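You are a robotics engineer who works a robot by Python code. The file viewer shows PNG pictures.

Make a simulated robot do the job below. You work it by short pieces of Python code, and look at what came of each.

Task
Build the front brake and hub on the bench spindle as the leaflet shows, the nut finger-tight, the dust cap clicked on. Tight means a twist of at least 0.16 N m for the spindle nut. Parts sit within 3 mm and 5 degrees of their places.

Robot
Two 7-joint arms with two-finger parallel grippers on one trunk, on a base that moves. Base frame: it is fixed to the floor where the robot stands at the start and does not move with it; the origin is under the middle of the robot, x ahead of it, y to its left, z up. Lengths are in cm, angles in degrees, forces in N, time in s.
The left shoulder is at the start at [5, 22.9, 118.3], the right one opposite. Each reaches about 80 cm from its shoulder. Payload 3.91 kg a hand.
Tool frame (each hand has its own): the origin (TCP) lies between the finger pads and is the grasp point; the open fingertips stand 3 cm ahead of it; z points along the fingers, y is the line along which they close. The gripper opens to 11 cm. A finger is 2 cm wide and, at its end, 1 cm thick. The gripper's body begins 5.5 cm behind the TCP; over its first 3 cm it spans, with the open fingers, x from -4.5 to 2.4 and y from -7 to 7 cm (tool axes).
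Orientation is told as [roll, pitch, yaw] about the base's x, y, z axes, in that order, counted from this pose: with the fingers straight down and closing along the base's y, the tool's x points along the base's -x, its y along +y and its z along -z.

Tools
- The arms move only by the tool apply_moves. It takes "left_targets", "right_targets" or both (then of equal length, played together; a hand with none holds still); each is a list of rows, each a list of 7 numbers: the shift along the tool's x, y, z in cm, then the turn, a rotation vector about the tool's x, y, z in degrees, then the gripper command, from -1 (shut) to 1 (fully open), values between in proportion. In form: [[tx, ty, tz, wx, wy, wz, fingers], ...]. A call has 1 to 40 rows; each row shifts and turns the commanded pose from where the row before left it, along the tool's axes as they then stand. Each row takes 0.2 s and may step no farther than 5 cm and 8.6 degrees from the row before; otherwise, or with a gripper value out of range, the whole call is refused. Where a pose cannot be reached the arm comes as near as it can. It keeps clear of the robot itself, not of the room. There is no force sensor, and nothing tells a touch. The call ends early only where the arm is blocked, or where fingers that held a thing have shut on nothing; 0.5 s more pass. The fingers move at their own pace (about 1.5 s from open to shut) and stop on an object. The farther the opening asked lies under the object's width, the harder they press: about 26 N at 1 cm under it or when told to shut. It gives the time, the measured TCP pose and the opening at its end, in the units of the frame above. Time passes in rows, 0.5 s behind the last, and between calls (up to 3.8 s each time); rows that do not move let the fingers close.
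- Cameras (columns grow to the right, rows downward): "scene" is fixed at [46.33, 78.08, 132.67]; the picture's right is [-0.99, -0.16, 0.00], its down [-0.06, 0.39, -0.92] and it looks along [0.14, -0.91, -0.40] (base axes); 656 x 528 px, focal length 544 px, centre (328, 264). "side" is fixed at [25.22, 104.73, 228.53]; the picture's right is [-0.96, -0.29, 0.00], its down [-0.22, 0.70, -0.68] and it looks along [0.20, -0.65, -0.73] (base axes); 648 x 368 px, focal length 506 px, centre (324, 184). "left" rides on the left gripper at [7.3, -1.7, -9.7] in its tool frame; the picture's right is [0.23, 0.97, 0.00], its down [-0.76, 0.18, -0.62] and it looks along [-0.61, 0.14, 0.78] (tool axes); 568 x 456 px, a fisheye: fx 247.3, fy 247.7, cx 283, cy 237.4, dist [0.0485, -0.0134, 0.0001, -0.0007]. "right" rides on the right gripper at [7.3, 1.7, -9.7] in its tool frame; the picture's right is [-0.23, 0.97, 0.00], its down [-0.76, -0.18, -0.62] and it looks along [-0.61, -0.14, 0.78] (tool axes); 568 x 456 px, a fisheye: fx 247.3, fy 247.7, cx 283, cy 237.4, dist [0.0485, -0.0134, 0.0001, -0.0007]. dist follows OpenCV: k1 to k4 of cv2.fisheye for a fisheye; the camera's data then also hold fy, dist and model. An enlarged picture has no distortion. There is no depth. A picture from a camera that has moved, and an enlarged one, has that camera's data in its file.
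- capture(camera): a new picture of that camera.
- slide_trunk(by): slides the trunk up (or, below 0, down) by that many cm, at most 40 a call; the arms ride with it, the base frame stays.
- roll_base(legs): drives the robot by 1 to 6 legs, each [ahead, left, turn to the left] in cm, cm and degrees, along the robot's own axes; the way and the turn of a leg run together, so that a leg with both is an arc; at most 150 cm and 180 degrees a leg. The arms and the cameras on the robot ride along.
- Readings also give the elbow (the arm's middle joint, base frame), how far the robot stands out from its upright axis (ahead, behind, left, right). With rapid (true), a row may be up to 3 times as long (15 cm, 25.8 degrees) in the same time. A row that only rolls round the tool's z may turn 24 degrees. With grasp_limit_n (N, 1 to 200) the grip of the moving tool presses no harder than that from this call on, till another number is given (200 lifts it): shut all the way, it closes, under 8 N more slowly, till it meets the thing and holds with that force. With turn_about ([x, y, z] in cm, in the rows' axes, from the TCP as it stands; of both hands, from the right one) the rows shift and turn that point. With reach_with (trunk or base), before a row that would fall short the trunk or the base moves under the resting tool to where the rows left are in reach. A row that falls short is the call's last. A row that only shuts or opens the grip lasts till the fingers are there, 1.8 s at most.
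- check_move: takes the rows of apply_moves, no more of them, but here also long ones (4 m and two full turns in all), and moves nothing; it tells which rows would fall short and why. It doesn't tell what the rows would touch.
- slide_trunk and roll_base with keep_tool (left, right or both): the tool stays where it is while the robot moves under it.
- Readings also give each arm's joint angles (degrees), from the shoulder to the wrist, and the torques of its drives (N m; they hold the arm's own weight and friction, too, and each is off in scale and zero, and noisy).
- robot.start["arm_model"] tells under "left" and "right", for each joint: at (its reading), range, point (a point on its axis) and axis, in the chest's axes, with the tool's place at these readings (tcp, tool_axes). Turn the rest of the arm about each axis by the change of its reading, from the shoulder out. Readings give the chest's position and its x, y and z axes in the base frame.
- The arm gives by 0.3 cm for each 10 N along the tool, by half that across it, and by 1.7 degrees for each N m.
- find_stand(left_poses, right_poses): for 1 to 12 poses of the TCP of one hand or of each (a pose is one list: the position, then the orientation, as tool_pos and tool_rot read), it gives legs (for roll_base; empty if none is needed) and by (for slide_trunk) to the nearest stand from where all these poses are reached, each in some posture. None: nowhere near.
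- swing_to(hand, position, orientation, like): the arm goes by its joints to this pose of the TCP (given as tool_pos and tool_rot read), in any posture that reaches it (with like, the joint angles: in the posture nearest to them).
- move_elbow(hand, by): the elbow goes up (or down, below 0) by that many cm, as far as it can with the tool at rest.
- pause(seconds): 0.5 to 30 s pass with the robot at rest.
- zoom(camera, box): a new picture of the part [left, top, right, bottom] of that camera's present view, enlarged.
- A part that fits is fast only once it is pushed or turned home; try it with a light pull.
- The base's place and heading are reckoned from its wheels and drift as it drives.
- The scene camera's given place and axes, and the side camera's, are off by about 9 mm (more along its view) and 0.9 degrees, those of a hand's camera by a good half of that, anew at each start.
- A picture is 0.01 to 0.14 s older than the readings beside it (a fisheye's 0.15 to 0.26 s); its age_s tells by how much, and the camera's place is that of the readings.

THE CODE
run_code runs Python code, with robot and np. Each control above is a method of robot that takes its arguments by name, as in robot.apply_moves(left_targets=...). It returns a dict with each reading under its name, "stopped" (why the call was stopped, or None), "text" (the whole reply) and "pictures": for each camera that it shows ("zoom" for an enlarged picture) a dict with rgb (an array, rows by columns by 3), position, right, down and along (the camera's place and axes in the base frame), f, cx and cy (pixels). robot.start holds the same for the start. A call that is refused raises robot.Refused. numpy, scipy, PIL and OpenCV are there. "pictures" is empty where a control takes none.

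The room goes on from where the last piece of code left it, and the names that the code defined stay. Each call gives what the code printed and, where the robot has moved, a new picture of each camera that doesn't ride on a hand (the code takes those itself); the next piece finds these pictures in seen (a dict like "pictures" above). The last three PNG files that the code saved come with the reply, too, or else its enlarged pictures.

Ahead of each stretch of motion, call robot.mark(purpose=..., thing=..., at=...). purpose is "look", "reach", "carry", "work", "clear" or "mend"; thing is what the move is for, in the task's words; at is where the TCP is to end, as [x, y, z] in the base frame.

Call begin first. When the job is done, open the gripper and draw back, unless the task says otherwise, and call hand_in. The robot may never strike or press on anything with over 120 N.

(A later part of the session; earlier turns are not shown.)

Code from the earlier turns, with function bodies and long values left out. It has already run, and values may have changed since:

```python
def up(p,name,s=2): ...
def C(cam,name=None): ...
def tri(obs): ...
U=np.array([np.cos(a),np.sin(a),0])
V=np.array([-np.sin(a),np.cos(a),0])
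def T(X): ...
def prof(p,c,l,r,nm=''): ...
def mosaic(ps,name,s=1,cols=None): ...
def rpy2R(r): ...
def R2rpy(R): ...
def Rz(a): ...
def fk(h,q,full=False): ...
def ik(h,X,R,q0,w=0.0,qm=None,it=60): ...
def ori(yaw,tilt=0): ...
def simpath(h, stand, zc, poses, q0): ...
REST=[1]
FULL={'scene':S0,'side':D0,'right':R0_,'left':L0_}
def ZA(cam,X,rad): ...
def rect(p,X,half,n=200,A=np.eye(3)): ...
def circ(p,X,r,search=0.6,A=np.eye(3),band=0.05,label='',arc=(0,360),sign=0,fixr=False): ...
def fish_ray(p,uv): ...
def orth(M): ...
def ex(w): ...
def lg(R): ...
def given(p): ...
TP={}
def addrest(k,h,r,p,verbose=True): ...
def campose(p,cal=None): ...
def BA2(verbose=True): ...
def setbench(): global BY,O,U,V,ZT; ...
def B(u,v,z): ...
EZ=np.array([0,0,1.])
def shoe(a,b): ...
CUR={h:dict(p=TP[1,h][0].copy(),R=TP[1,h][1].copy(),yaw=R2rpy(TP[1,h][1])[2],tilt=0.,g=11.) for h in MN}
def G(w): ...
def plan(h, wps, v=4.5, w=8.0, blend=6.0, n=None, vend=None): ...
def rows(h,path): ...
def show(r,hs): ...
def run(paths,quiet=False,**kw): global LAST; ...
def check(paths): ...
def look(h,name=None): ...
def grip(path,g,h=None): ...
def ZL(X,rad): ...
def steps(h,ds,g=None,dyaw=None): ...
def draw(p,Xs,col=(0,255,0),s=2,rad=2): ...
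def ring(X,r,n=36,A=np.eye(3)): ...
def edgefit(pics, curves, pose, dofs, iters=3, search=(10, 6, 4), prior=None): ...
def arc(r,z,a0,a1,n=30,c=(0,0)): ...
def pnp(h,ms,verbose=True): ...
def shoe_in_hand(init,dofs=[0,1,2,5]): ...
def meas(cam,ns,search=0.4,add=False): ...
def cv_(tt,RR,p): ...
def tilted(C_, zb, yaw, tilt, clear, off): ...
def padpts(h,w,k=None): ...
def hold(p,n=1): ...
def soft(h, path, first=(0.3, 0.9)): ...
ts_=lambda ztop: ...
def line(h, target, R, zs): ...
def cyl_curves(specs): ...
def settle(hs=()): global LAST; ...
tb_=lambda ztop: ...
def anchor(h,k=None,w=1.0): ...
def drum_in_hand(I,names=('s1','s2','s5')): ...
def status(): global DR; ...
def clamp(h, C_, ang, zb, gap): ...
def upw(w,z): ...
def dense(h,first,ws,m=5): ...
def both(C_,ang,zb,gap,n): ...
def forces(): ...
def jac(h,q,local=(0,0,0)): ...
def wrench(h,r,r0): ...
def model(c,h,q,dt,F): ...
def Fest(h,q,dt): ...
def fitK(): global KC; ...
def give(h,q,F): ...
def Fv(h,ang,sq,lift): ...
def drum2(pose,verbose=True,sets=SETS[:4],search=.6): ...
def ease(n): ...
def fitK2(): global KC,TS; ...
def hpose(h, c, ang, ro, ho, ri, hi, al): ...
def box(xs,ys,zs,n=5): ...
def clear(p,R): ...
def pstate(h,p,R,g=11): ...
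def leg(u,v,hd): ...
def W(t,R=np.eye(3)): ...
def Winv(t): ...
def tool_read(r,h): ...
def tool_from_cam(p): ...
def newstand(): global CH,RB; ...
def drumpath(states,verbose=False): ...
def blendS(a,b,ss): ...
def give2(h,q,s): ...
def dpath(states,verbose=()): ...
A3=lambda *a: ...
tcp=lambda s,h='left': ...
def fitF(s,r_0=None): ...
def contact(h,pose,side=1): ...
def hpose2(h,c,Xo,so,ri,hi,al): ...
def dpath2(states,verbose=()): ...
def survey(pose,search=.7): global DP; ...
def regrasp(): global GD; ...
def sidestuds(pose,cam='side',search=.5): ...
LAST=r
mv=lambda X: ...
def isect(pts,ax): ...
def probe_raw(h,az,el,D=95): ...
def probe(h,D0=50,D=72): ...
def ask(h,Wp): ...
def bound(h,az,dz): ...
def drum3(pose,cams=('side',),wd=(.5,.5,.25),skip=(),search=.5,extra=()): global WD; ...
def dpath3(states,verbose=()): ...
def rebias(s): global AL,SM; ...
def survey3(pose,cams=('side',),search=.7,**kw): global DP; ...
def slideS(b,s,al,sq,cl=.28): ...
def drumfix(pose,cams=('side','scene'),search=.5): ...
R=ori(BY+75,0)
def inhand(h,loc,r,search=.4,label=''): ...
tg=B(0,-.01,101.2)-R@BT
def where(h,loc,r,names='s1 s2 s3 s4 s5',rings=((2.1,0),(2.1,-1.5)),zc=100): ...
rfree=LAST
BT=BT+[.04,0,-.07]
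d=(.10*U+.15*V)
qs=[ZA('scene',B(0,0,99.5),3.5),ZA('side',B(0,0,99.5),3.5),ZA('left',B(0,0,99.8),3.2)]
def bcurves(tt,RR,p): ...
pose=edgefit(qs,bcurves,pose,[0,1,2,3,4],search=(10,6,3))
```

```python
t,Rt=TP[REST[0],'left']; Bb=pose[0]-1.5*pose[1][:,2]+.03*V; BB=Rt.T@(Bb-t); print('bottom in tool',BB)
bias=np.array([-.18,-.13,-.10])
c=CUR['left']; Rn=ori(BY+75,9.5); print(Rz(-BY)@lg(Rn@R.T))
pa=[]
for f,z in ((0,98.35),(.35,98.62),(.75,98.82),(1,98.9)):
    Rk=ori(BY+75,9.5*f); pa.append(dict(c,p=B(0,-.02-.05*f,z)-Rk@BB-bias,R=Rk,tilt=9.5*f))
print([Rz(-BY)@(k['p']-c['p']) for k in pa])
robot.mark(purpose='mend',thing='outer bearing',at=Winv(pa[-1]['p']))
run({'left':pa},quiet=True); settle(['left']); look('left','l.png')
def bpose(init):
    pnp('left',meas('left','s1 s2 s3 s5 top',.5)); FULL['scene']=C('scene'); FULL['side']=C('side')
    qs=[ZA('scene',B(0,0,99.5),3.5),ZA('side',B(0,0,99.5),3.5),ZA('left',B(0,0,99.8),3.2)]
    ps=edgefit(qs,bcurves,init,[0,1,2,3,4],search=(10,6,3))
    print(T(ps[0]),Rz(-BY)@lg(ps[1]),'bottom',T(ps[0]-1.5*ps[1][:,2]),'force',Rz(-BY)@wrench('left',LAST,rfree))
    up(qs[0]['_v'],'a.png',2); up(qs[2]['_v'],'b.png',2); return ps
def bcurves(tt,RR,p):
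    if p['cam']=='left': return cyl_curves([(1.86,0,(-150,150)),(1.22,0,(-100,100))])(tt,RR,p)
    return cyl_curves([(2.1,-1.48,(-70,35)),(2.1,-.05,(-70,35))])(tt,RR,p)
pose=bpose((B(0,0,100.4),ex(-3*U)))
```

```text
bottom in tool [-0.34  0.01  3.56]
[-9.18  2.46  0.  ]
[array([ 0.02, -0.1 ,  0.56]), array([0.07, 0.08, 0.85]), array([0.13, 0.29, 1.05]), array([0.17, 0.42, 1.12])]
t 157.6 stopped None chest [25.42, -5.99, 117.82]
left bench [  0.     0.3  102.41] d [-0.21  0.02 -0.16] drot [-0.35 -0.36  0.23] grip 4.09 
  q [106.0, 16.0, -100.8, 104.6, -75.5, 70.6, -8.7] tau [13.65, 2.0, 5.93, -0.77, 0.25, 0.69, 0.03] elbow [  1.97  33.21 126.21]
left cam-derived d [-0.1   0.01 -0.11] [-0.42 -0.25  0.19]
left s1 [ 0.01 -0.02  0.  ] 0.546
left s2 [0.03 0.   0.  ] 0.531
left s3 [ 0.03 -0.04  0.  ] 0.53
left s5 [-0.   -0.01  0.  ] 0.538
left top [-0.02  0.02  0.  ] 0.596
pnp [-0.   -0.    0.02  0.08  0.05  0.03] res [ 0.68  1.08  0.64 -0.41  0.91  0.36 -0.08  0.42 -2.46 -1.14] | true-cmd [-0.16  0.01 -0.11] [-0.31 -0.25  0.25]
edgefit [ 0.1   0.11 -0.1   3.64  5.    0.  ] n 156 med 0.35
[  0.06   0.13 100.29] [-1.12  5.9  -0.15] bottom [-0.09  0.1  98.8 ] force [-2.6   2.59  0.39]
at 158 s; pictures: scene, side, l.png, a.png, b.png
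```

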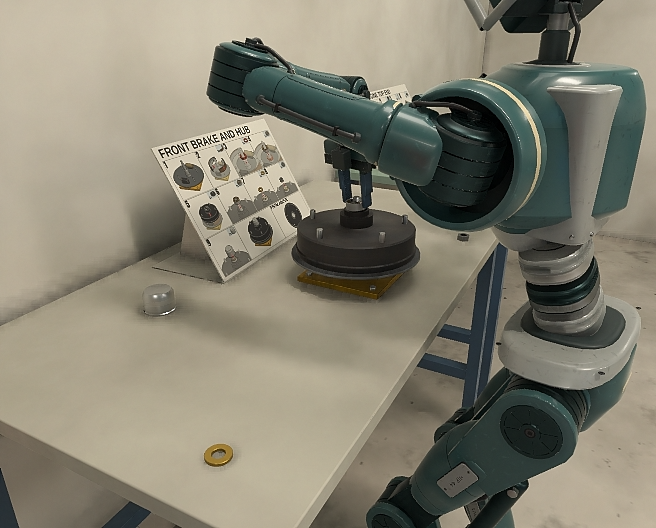

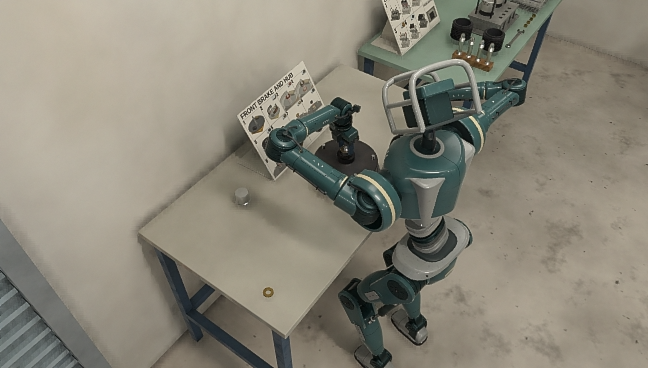

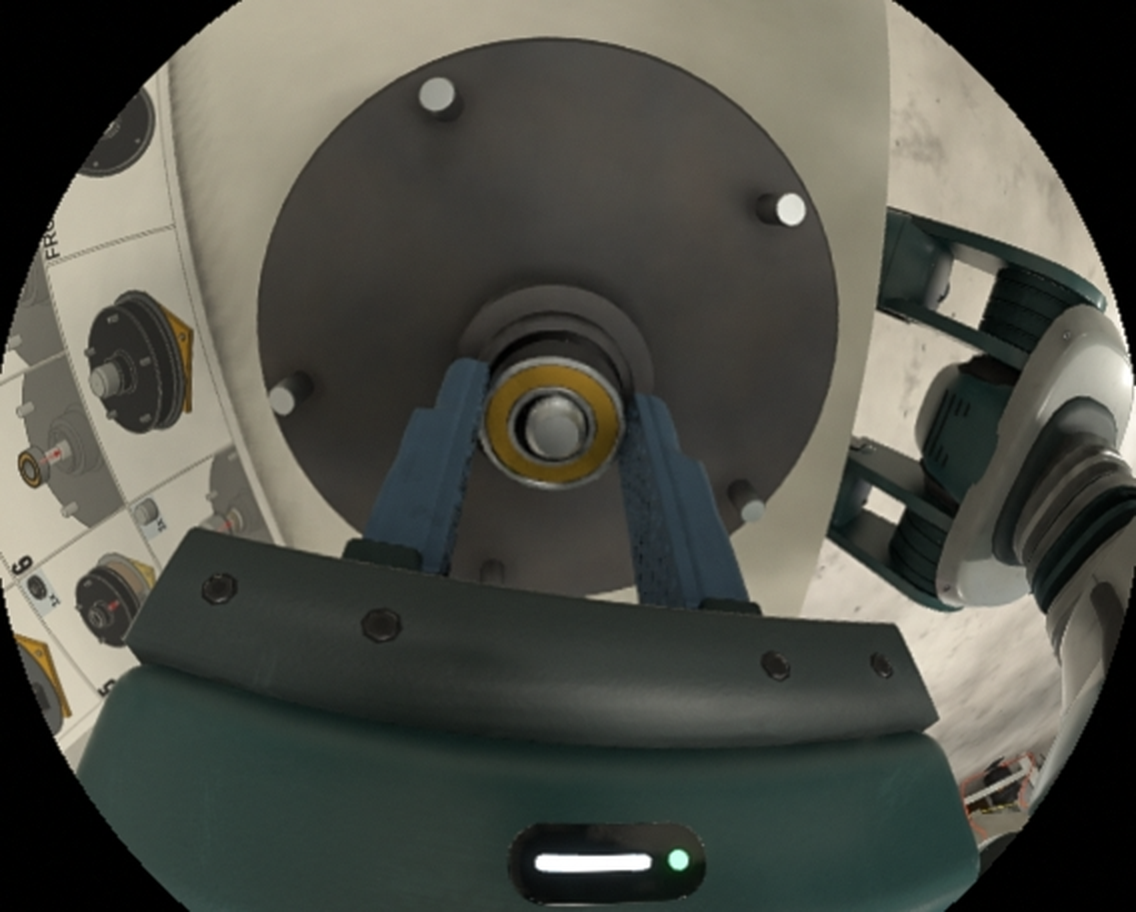

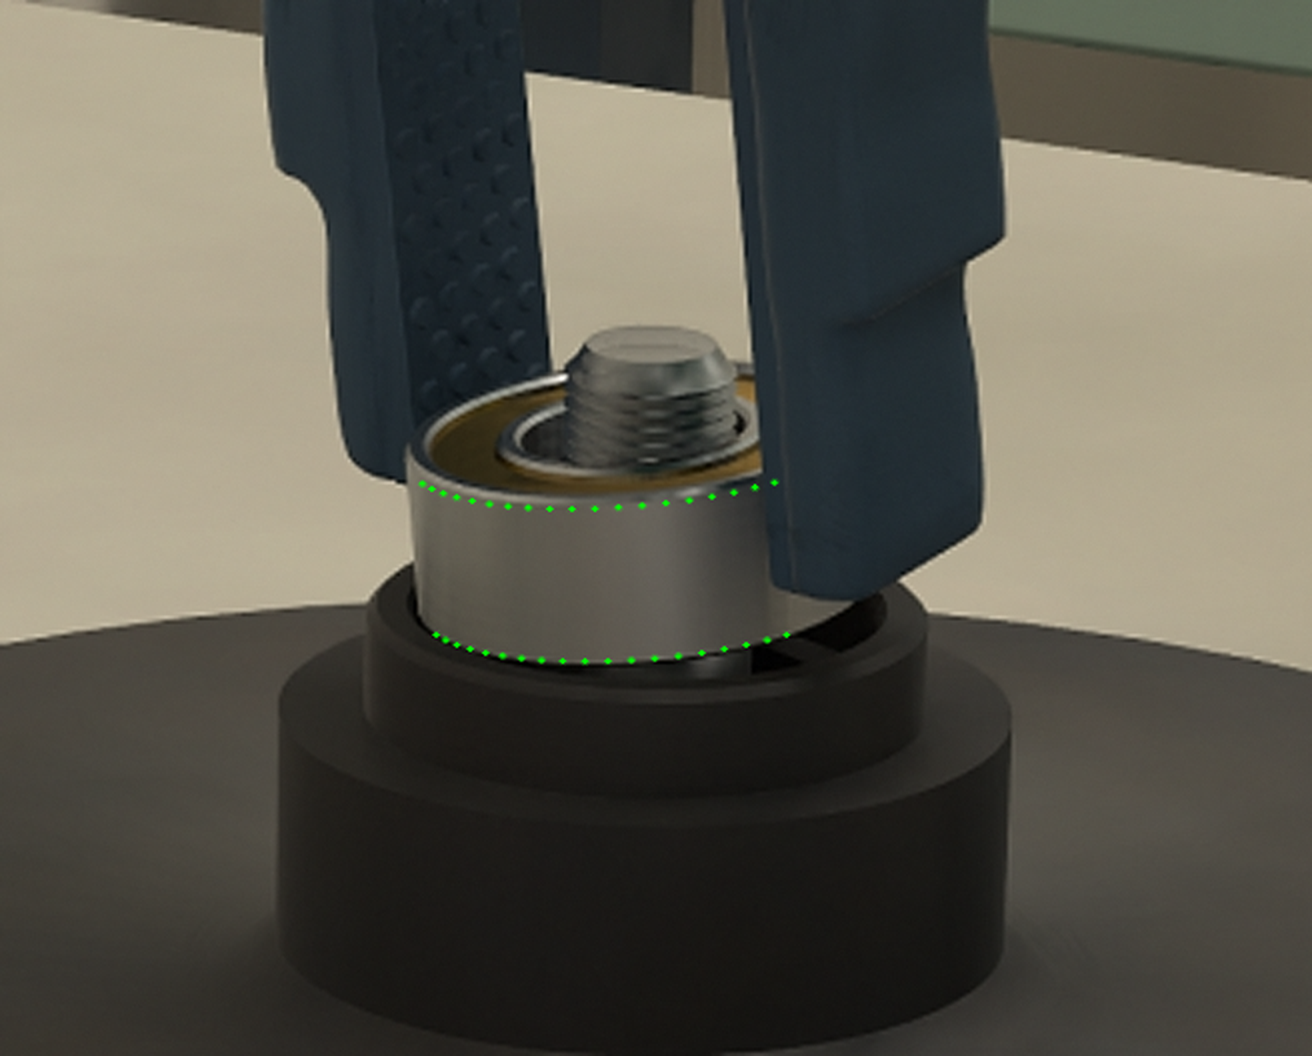

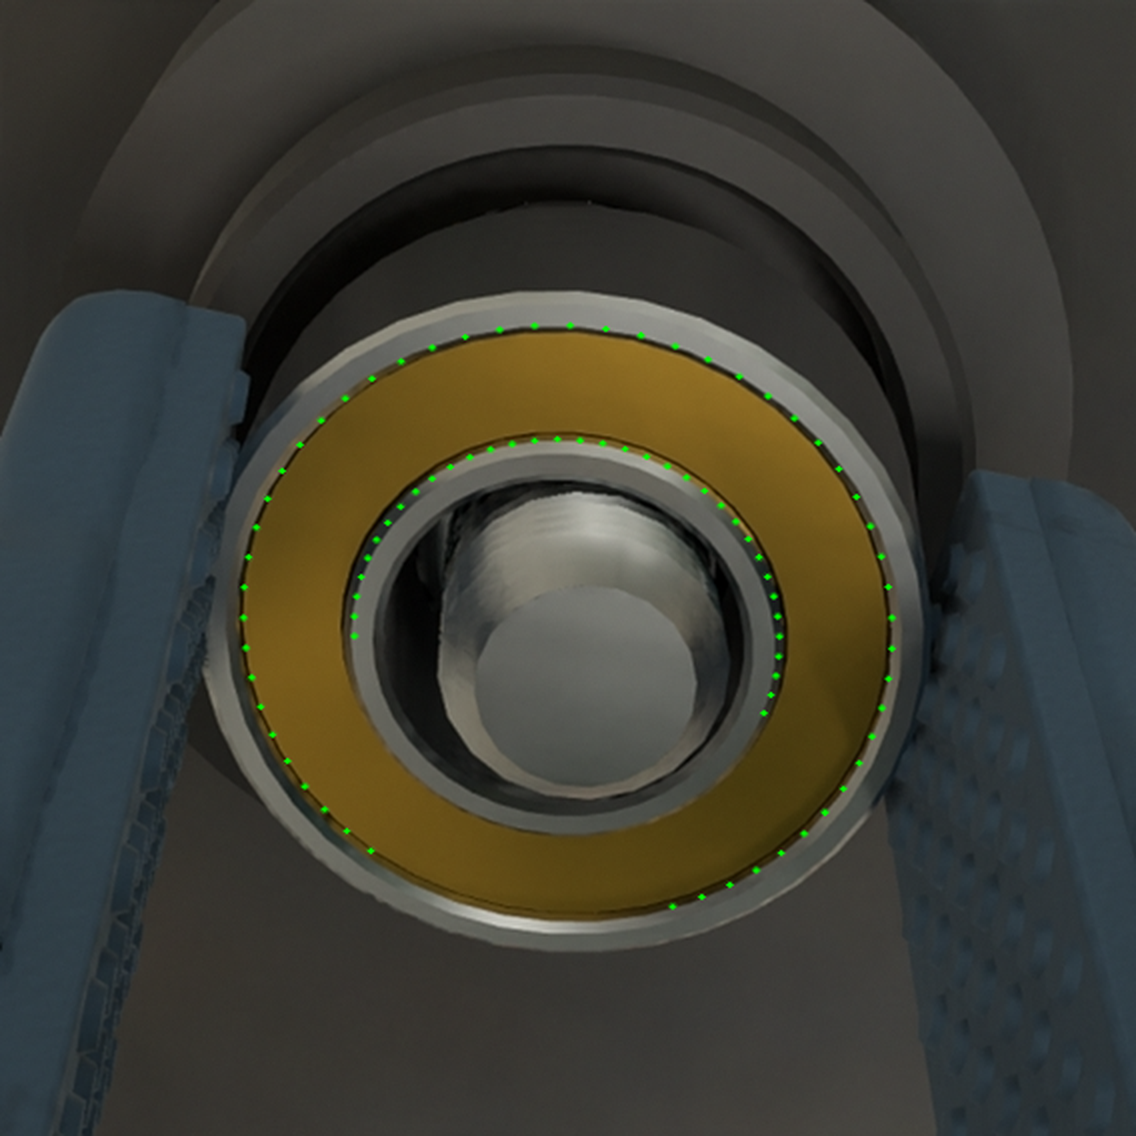

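```python
def about(h,X,moves):
    # moves: cumulative (shift, turn) about the point X, applied to the present command
    c=CUR[h]; t,Rt=TP[REST[0],h]; out=[]
    for d,w in moves:
        Q=ex(np.asarray(w,float)); Rk=Q@c['R']; p=c['p']+(Q@(t-X)+X-t)+d
        out.append(dict(pstate(h,p,Rk,c['g'])))
    return out
Bb=pose[0]-1.5*pose[1][:,2]; w=-1.3*U-5.6*V; d=.06*U-.14*V
pa=about('left',Bb,[(.4*d,.4*w),(.85*d,.85*w),(d-.1*EZ,w),(d-.3*EZ,w),(d-.5*EZ,w)])
robot.mark(purpose='mend',thing='outer bearing',at=Winv(pa[-1]['p']))
run({'left':pa},quiet=True); settle(['left']); look('left','l.png')
pose=bpose((B(0,0,99.8),ex(-2*U)))
```

```text
t 159.3 stopped None chest [25.42, -5.78, 117.87]
left bench [ -0.39   0.38 102.39] d [-0.26  0.18  0.33] drot [-0.27 -0.15 -0.26] grip 4.07 
  q [107.7, 16.0, -102.0, 108.8, -81.3, 68.2, -4.1] tau [9.48, -0.29, 2.92, -0.48, -0.01, -0.11, 0.02] elbow [  1.81  33.41 126.74]
left cam-derived d [-0.24  0.18  0.44] [-0.3  -0.08 -0.11]
left s1 [-0.03  0.03  0.  ] 0.547
left s2 [-0.06  0.09  0.  ] 0.532
left s3 [-0.04  0.12  0.  ] 0.538
left s5 [0.01 0.08 0.  ] 0.536
left top [-0.04  0.13  0.  ] 0.6
pnp [ 0.04 -0.08 -0.06  0.06  0.03  0.02] res [ 0.63  1.72  0.55 -0.22  0.84 -0.01 -0.4  -0.03 -1.74 -1.05] | true-cmd [-0.21  0.09  0.32] [-0.22 -0.09 -0.16]
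edgefit [ 0.01  0.04 -0.06  7.4  -0.74  0.  ] n 105 med 0.64
[ 0.    0.04 99.74] [ 5.25  1.64 -0.03] bottom [-0.04  0.18 98.25] force [ -1.46  -4.39 -13.29]
at 159 s; pictures: scene, side, l.png, a.png, b.png
```

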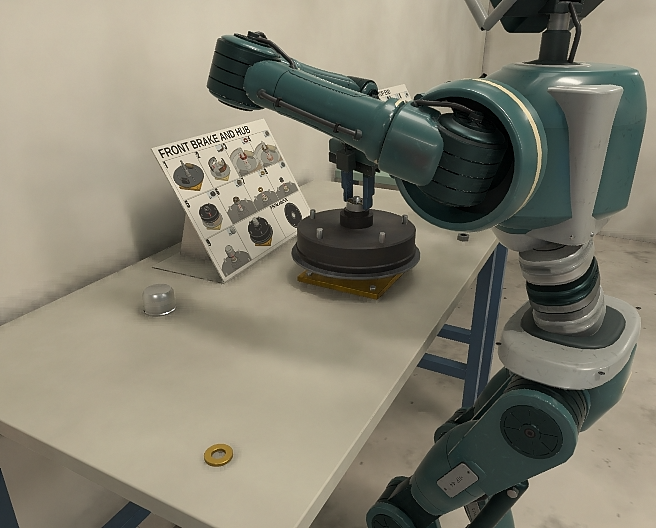

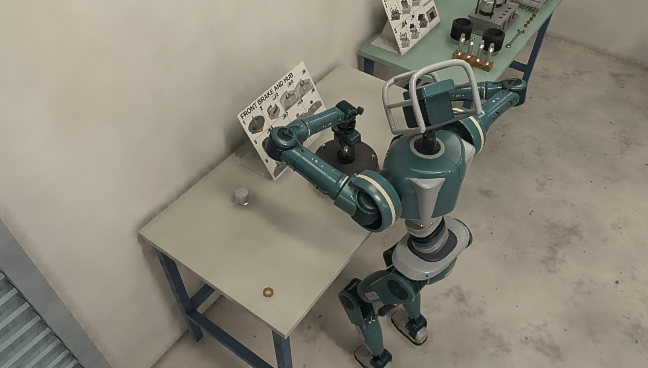

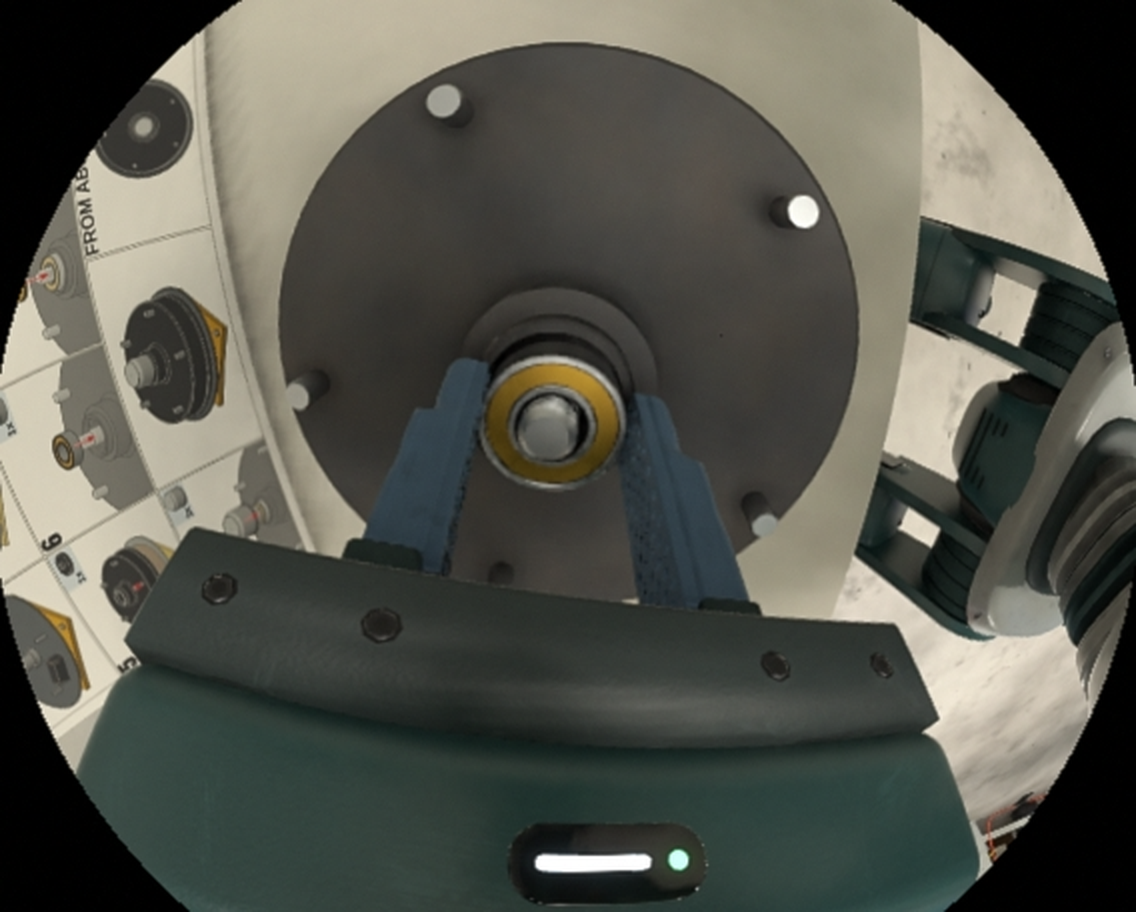

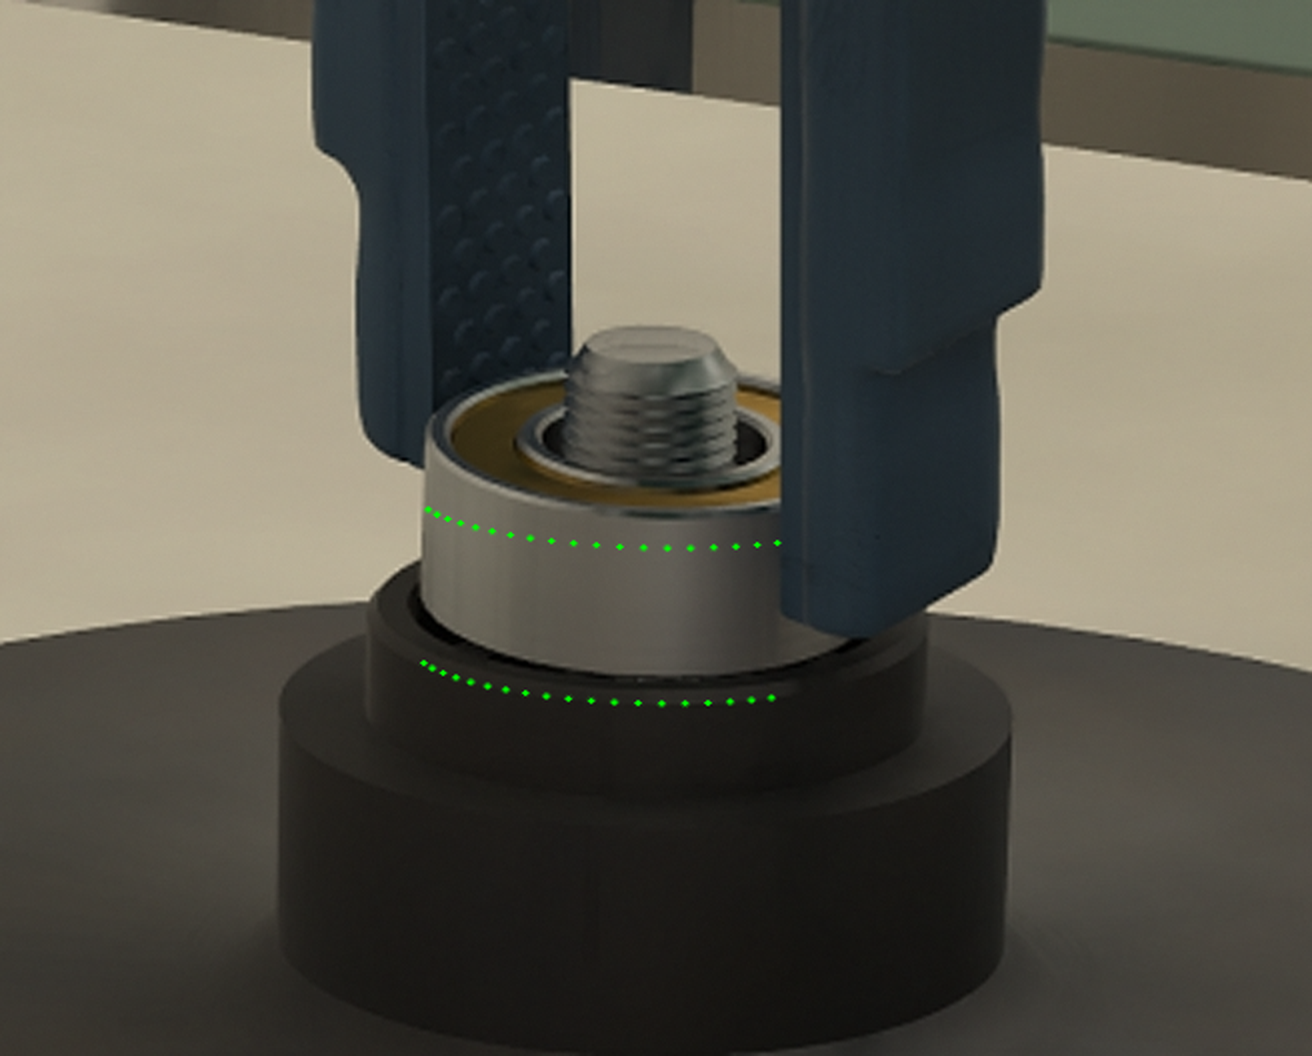

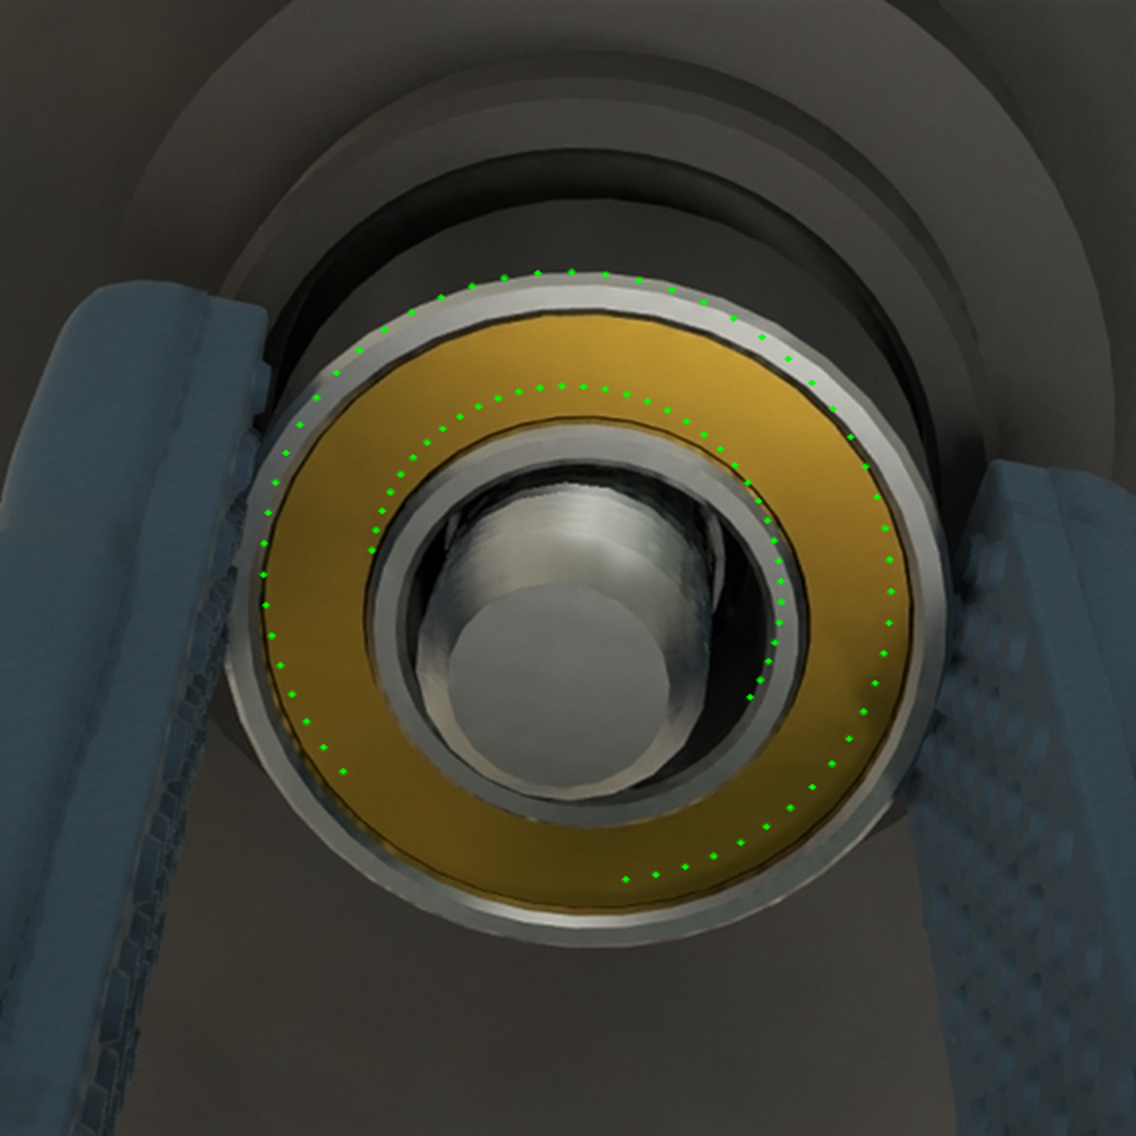

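```python
def bcurves(tt,RR,p):
    if p['cam']=='left': return cyl_curves([(1.85,0,(-170,170)),(1.255,0,(-170,170)),(2.1,-1.45,(-45,45))])(tt,RR,p)
    return cyl_curves([(2.1,-1.45,(-70,35)),(2.1,-.06,(-70,35)),(2.07,0,(-150,-100))])(tt,RR,p)
pose=bpose((B(-.1,.1,100.25),ex(-2*U-1*V)))
qs=[ZA('scene',B(0,0,99),2.5),ZA('side',B(0,0,99.5),3.5),ZA('left',B(0,0,98.8),3.2)]
def ncurves(tt,RR,p):
    if p['cam']=='left': return cyl_curves([(2.2,0,(-60,60)),(2.5,0,(-50,50)),(2.6,-.1,(-50,50))])(tt,RR,p)
    return cyl_curves([(2.6,-.1,(-80,40)),('side',2.6,-.2,-.9),('side',3.4,-1.3,-2.6)])(tt,RR,p)
npose=edgefit(qs,ncurves,(B(0,-.08,98.6),np.eye(3)),[0,1,2],search=(6,4,2)); print(T(npose[0]))
q=ZA('scene',B(0,1.5,99),1); im=q['rgb'].astype(float); up(np.clip((im/255)**.6*330,0,255).astype(np.uint8),'c.png',2)
up(qs[2]['_v'],'b.png',2)
```

```text
left s1 [ 0.   -0.02  0.  ] 0.543
left s2 [ 0.01 -0.    0.  ] 0.53
left s3 [ 0.01 -0.01  0.  ] 0.534
left s5 [-0. -0.  0.] 0.531
left top [-0.02  0.02  0.  ] 0.597
pnp [ 0.04 -0.08 -0.06  0.06  0.03  0.03] res [ 0.7   1.47  0.52 -0.25  0.77 -0.01 -0.31  0.11 -1.91 -1.05] | true-cmd [-0.21  0.1   0.32] [-0.22 -0.09 -0.16]
edgefit [-0.04 -0.02 -0.01  2.36 -1.94  0.  ] n 226 med 0.56
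[ -0.13   0.07 100.25] [ 0.85 -2.1   0.04] bottom [-0.08  0.1  98.75] force [ -1.46  -4.39 -13.29]
edgefit [ 0.01 -0.01  0.04  0.    0.    0.  ] n 145 med 0.25
[ 0.01 -0.09 98.64]
at 159 s; pictures: a.png, c.png, b.png
```

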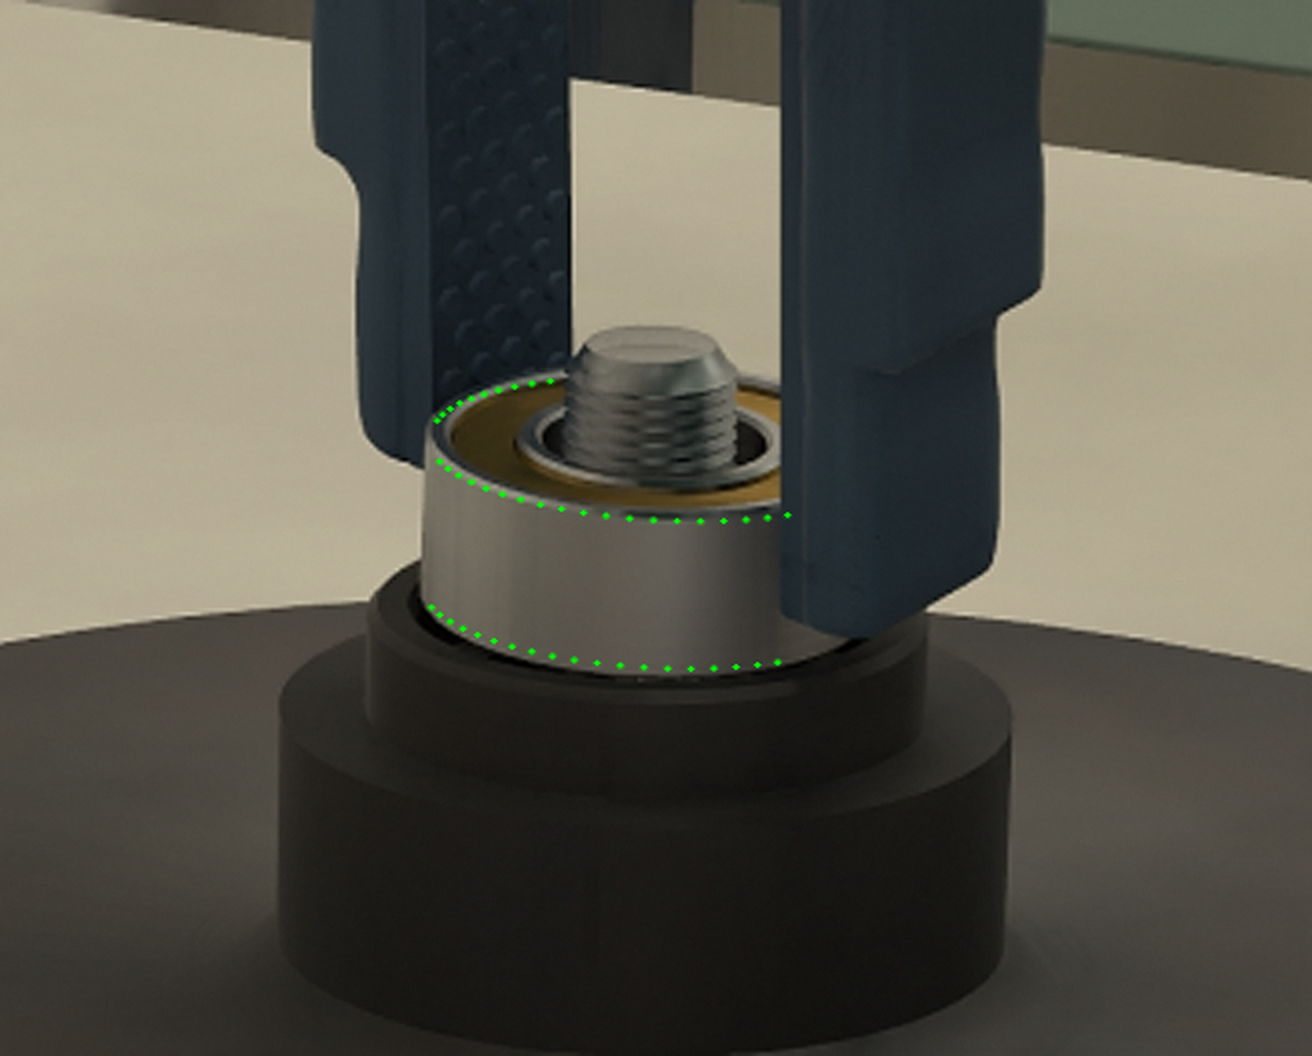

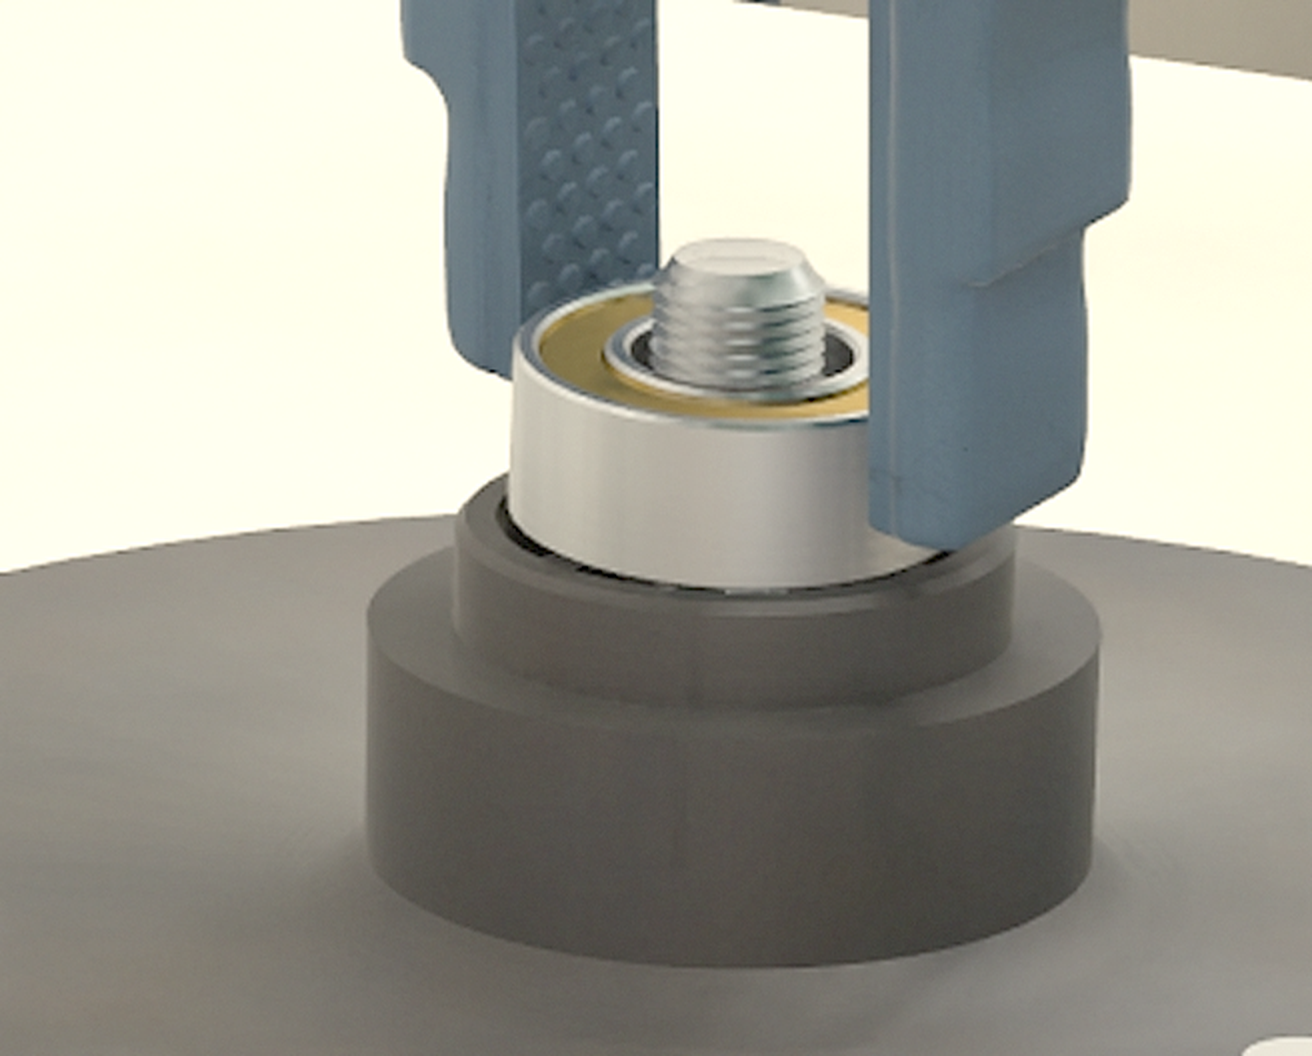

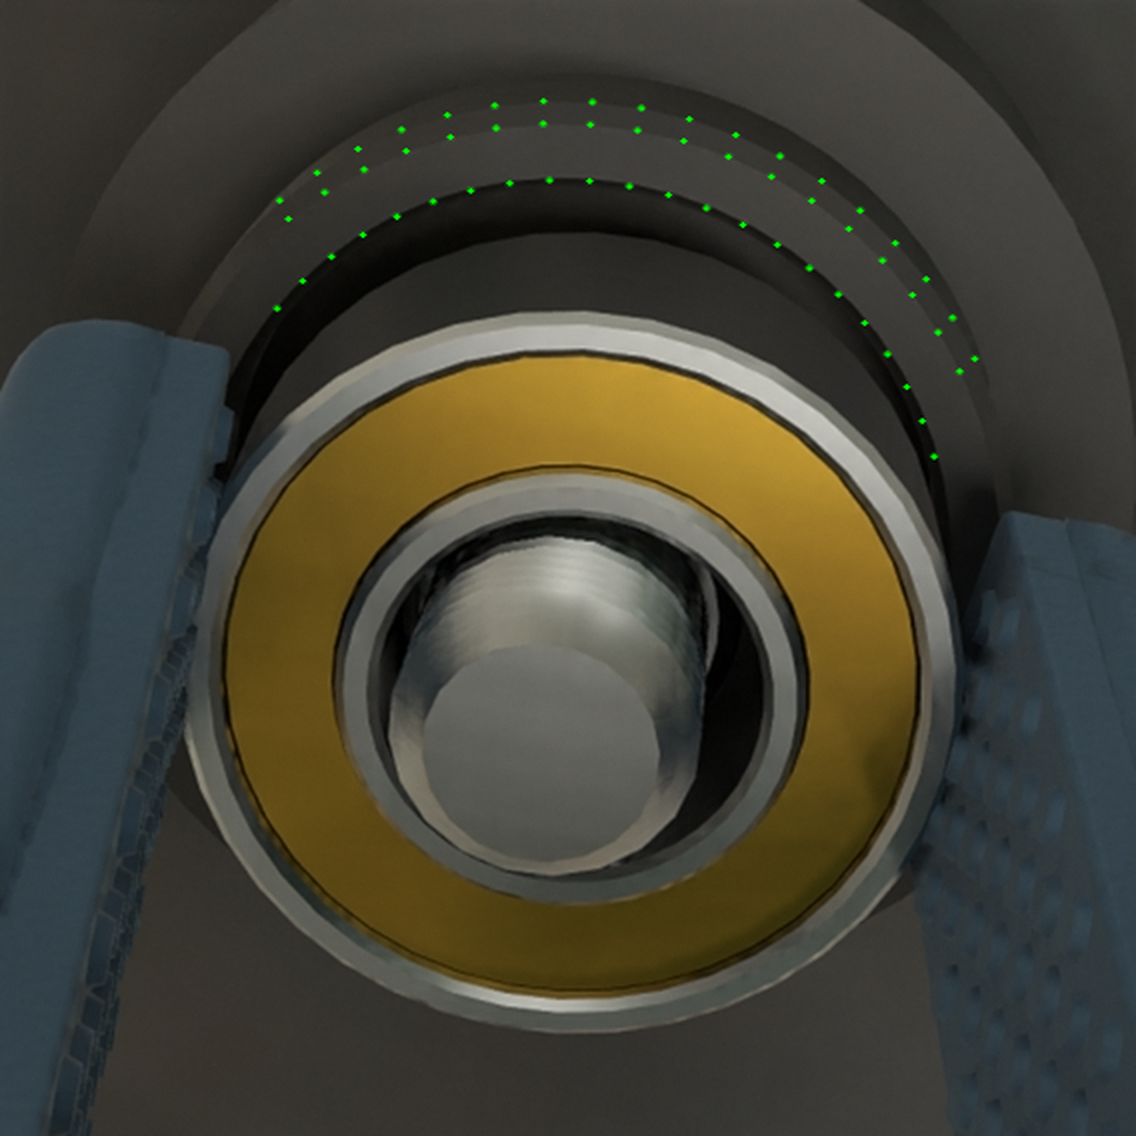

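```python
robot.mark(purpose='mend',thing='outer bearing',at=Winv(TP[REST[0],'left'][0]+.1*U-.17*V-.2*EZ))
Bb=pose[0]-1.5*pose[1][:,2]; w=1.5*V; d=.19*U-.14*V
pa=about('left',Bb,[(.5*d+.33*EZ,.5*w),(d+.38*EZ,w),(d+.33*EZ,w),(d+.12*EZ,w)])
run({'left':pa},quiet=True); settle(['left']); look('left','l.png')
t,Rt=TP[REST[0],'left']
pose=bpose((B(0,-.05,100.25+t[2]-102.4),ex(-1*U)))
```

```text
t 161.1 stopped None chest [25.43, -5.8, 117.86]
left bench [ -0.27   0.28 102.29] d [-0.4   0.27  0.11] drot [-0.05 -0.02  0.07] grip 4.04 
  q [106.8, 15.9, -101.7, 107.4, -79.8, 68.7, -5.5] tau [12.82, 1.57, 5.36, -3.08, -0.43, -0.32, 0.05] elbow [  1.79  33.13 126.36]
left cam-derived d [-0.42  0.14  0.17] [-0.07 -0.08  0.12]
left s1 [-0.04 -0.02  0.  ] 0.55
left s2 [-0.12  0.04  0.  ] 0.534
left s3 [-0.1   0.11  0.  ] 0.539
left s5 [0.01 0.06 0.  ] 0.538
left top [-0.08  0.11  0.  ] 0.602
pnp [ 0.08 -0.05 -0.11  0.07  0.04 -0.04] res [ 1.04  1.43  0.67  0.17  0.64  0.14 -0.47 -0.38 -2.14 -1.01] | true-cmd [-0.33  0.16  0.03] [ 0.01 -0.01  0.05]
edgefit [-0.03 -0.03 -0.1   4.48 -4.15  0.  ] n 223 med 0.72
[ -0.02  -0.09 100.07] [ 4.56 -2.53  0.02] bottom [ 0.04  0.03 98.57] force [ 1.4  -3.65 -4.73]
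at 161 s; pictures: scene, side, l.png, a.png, b.png
```

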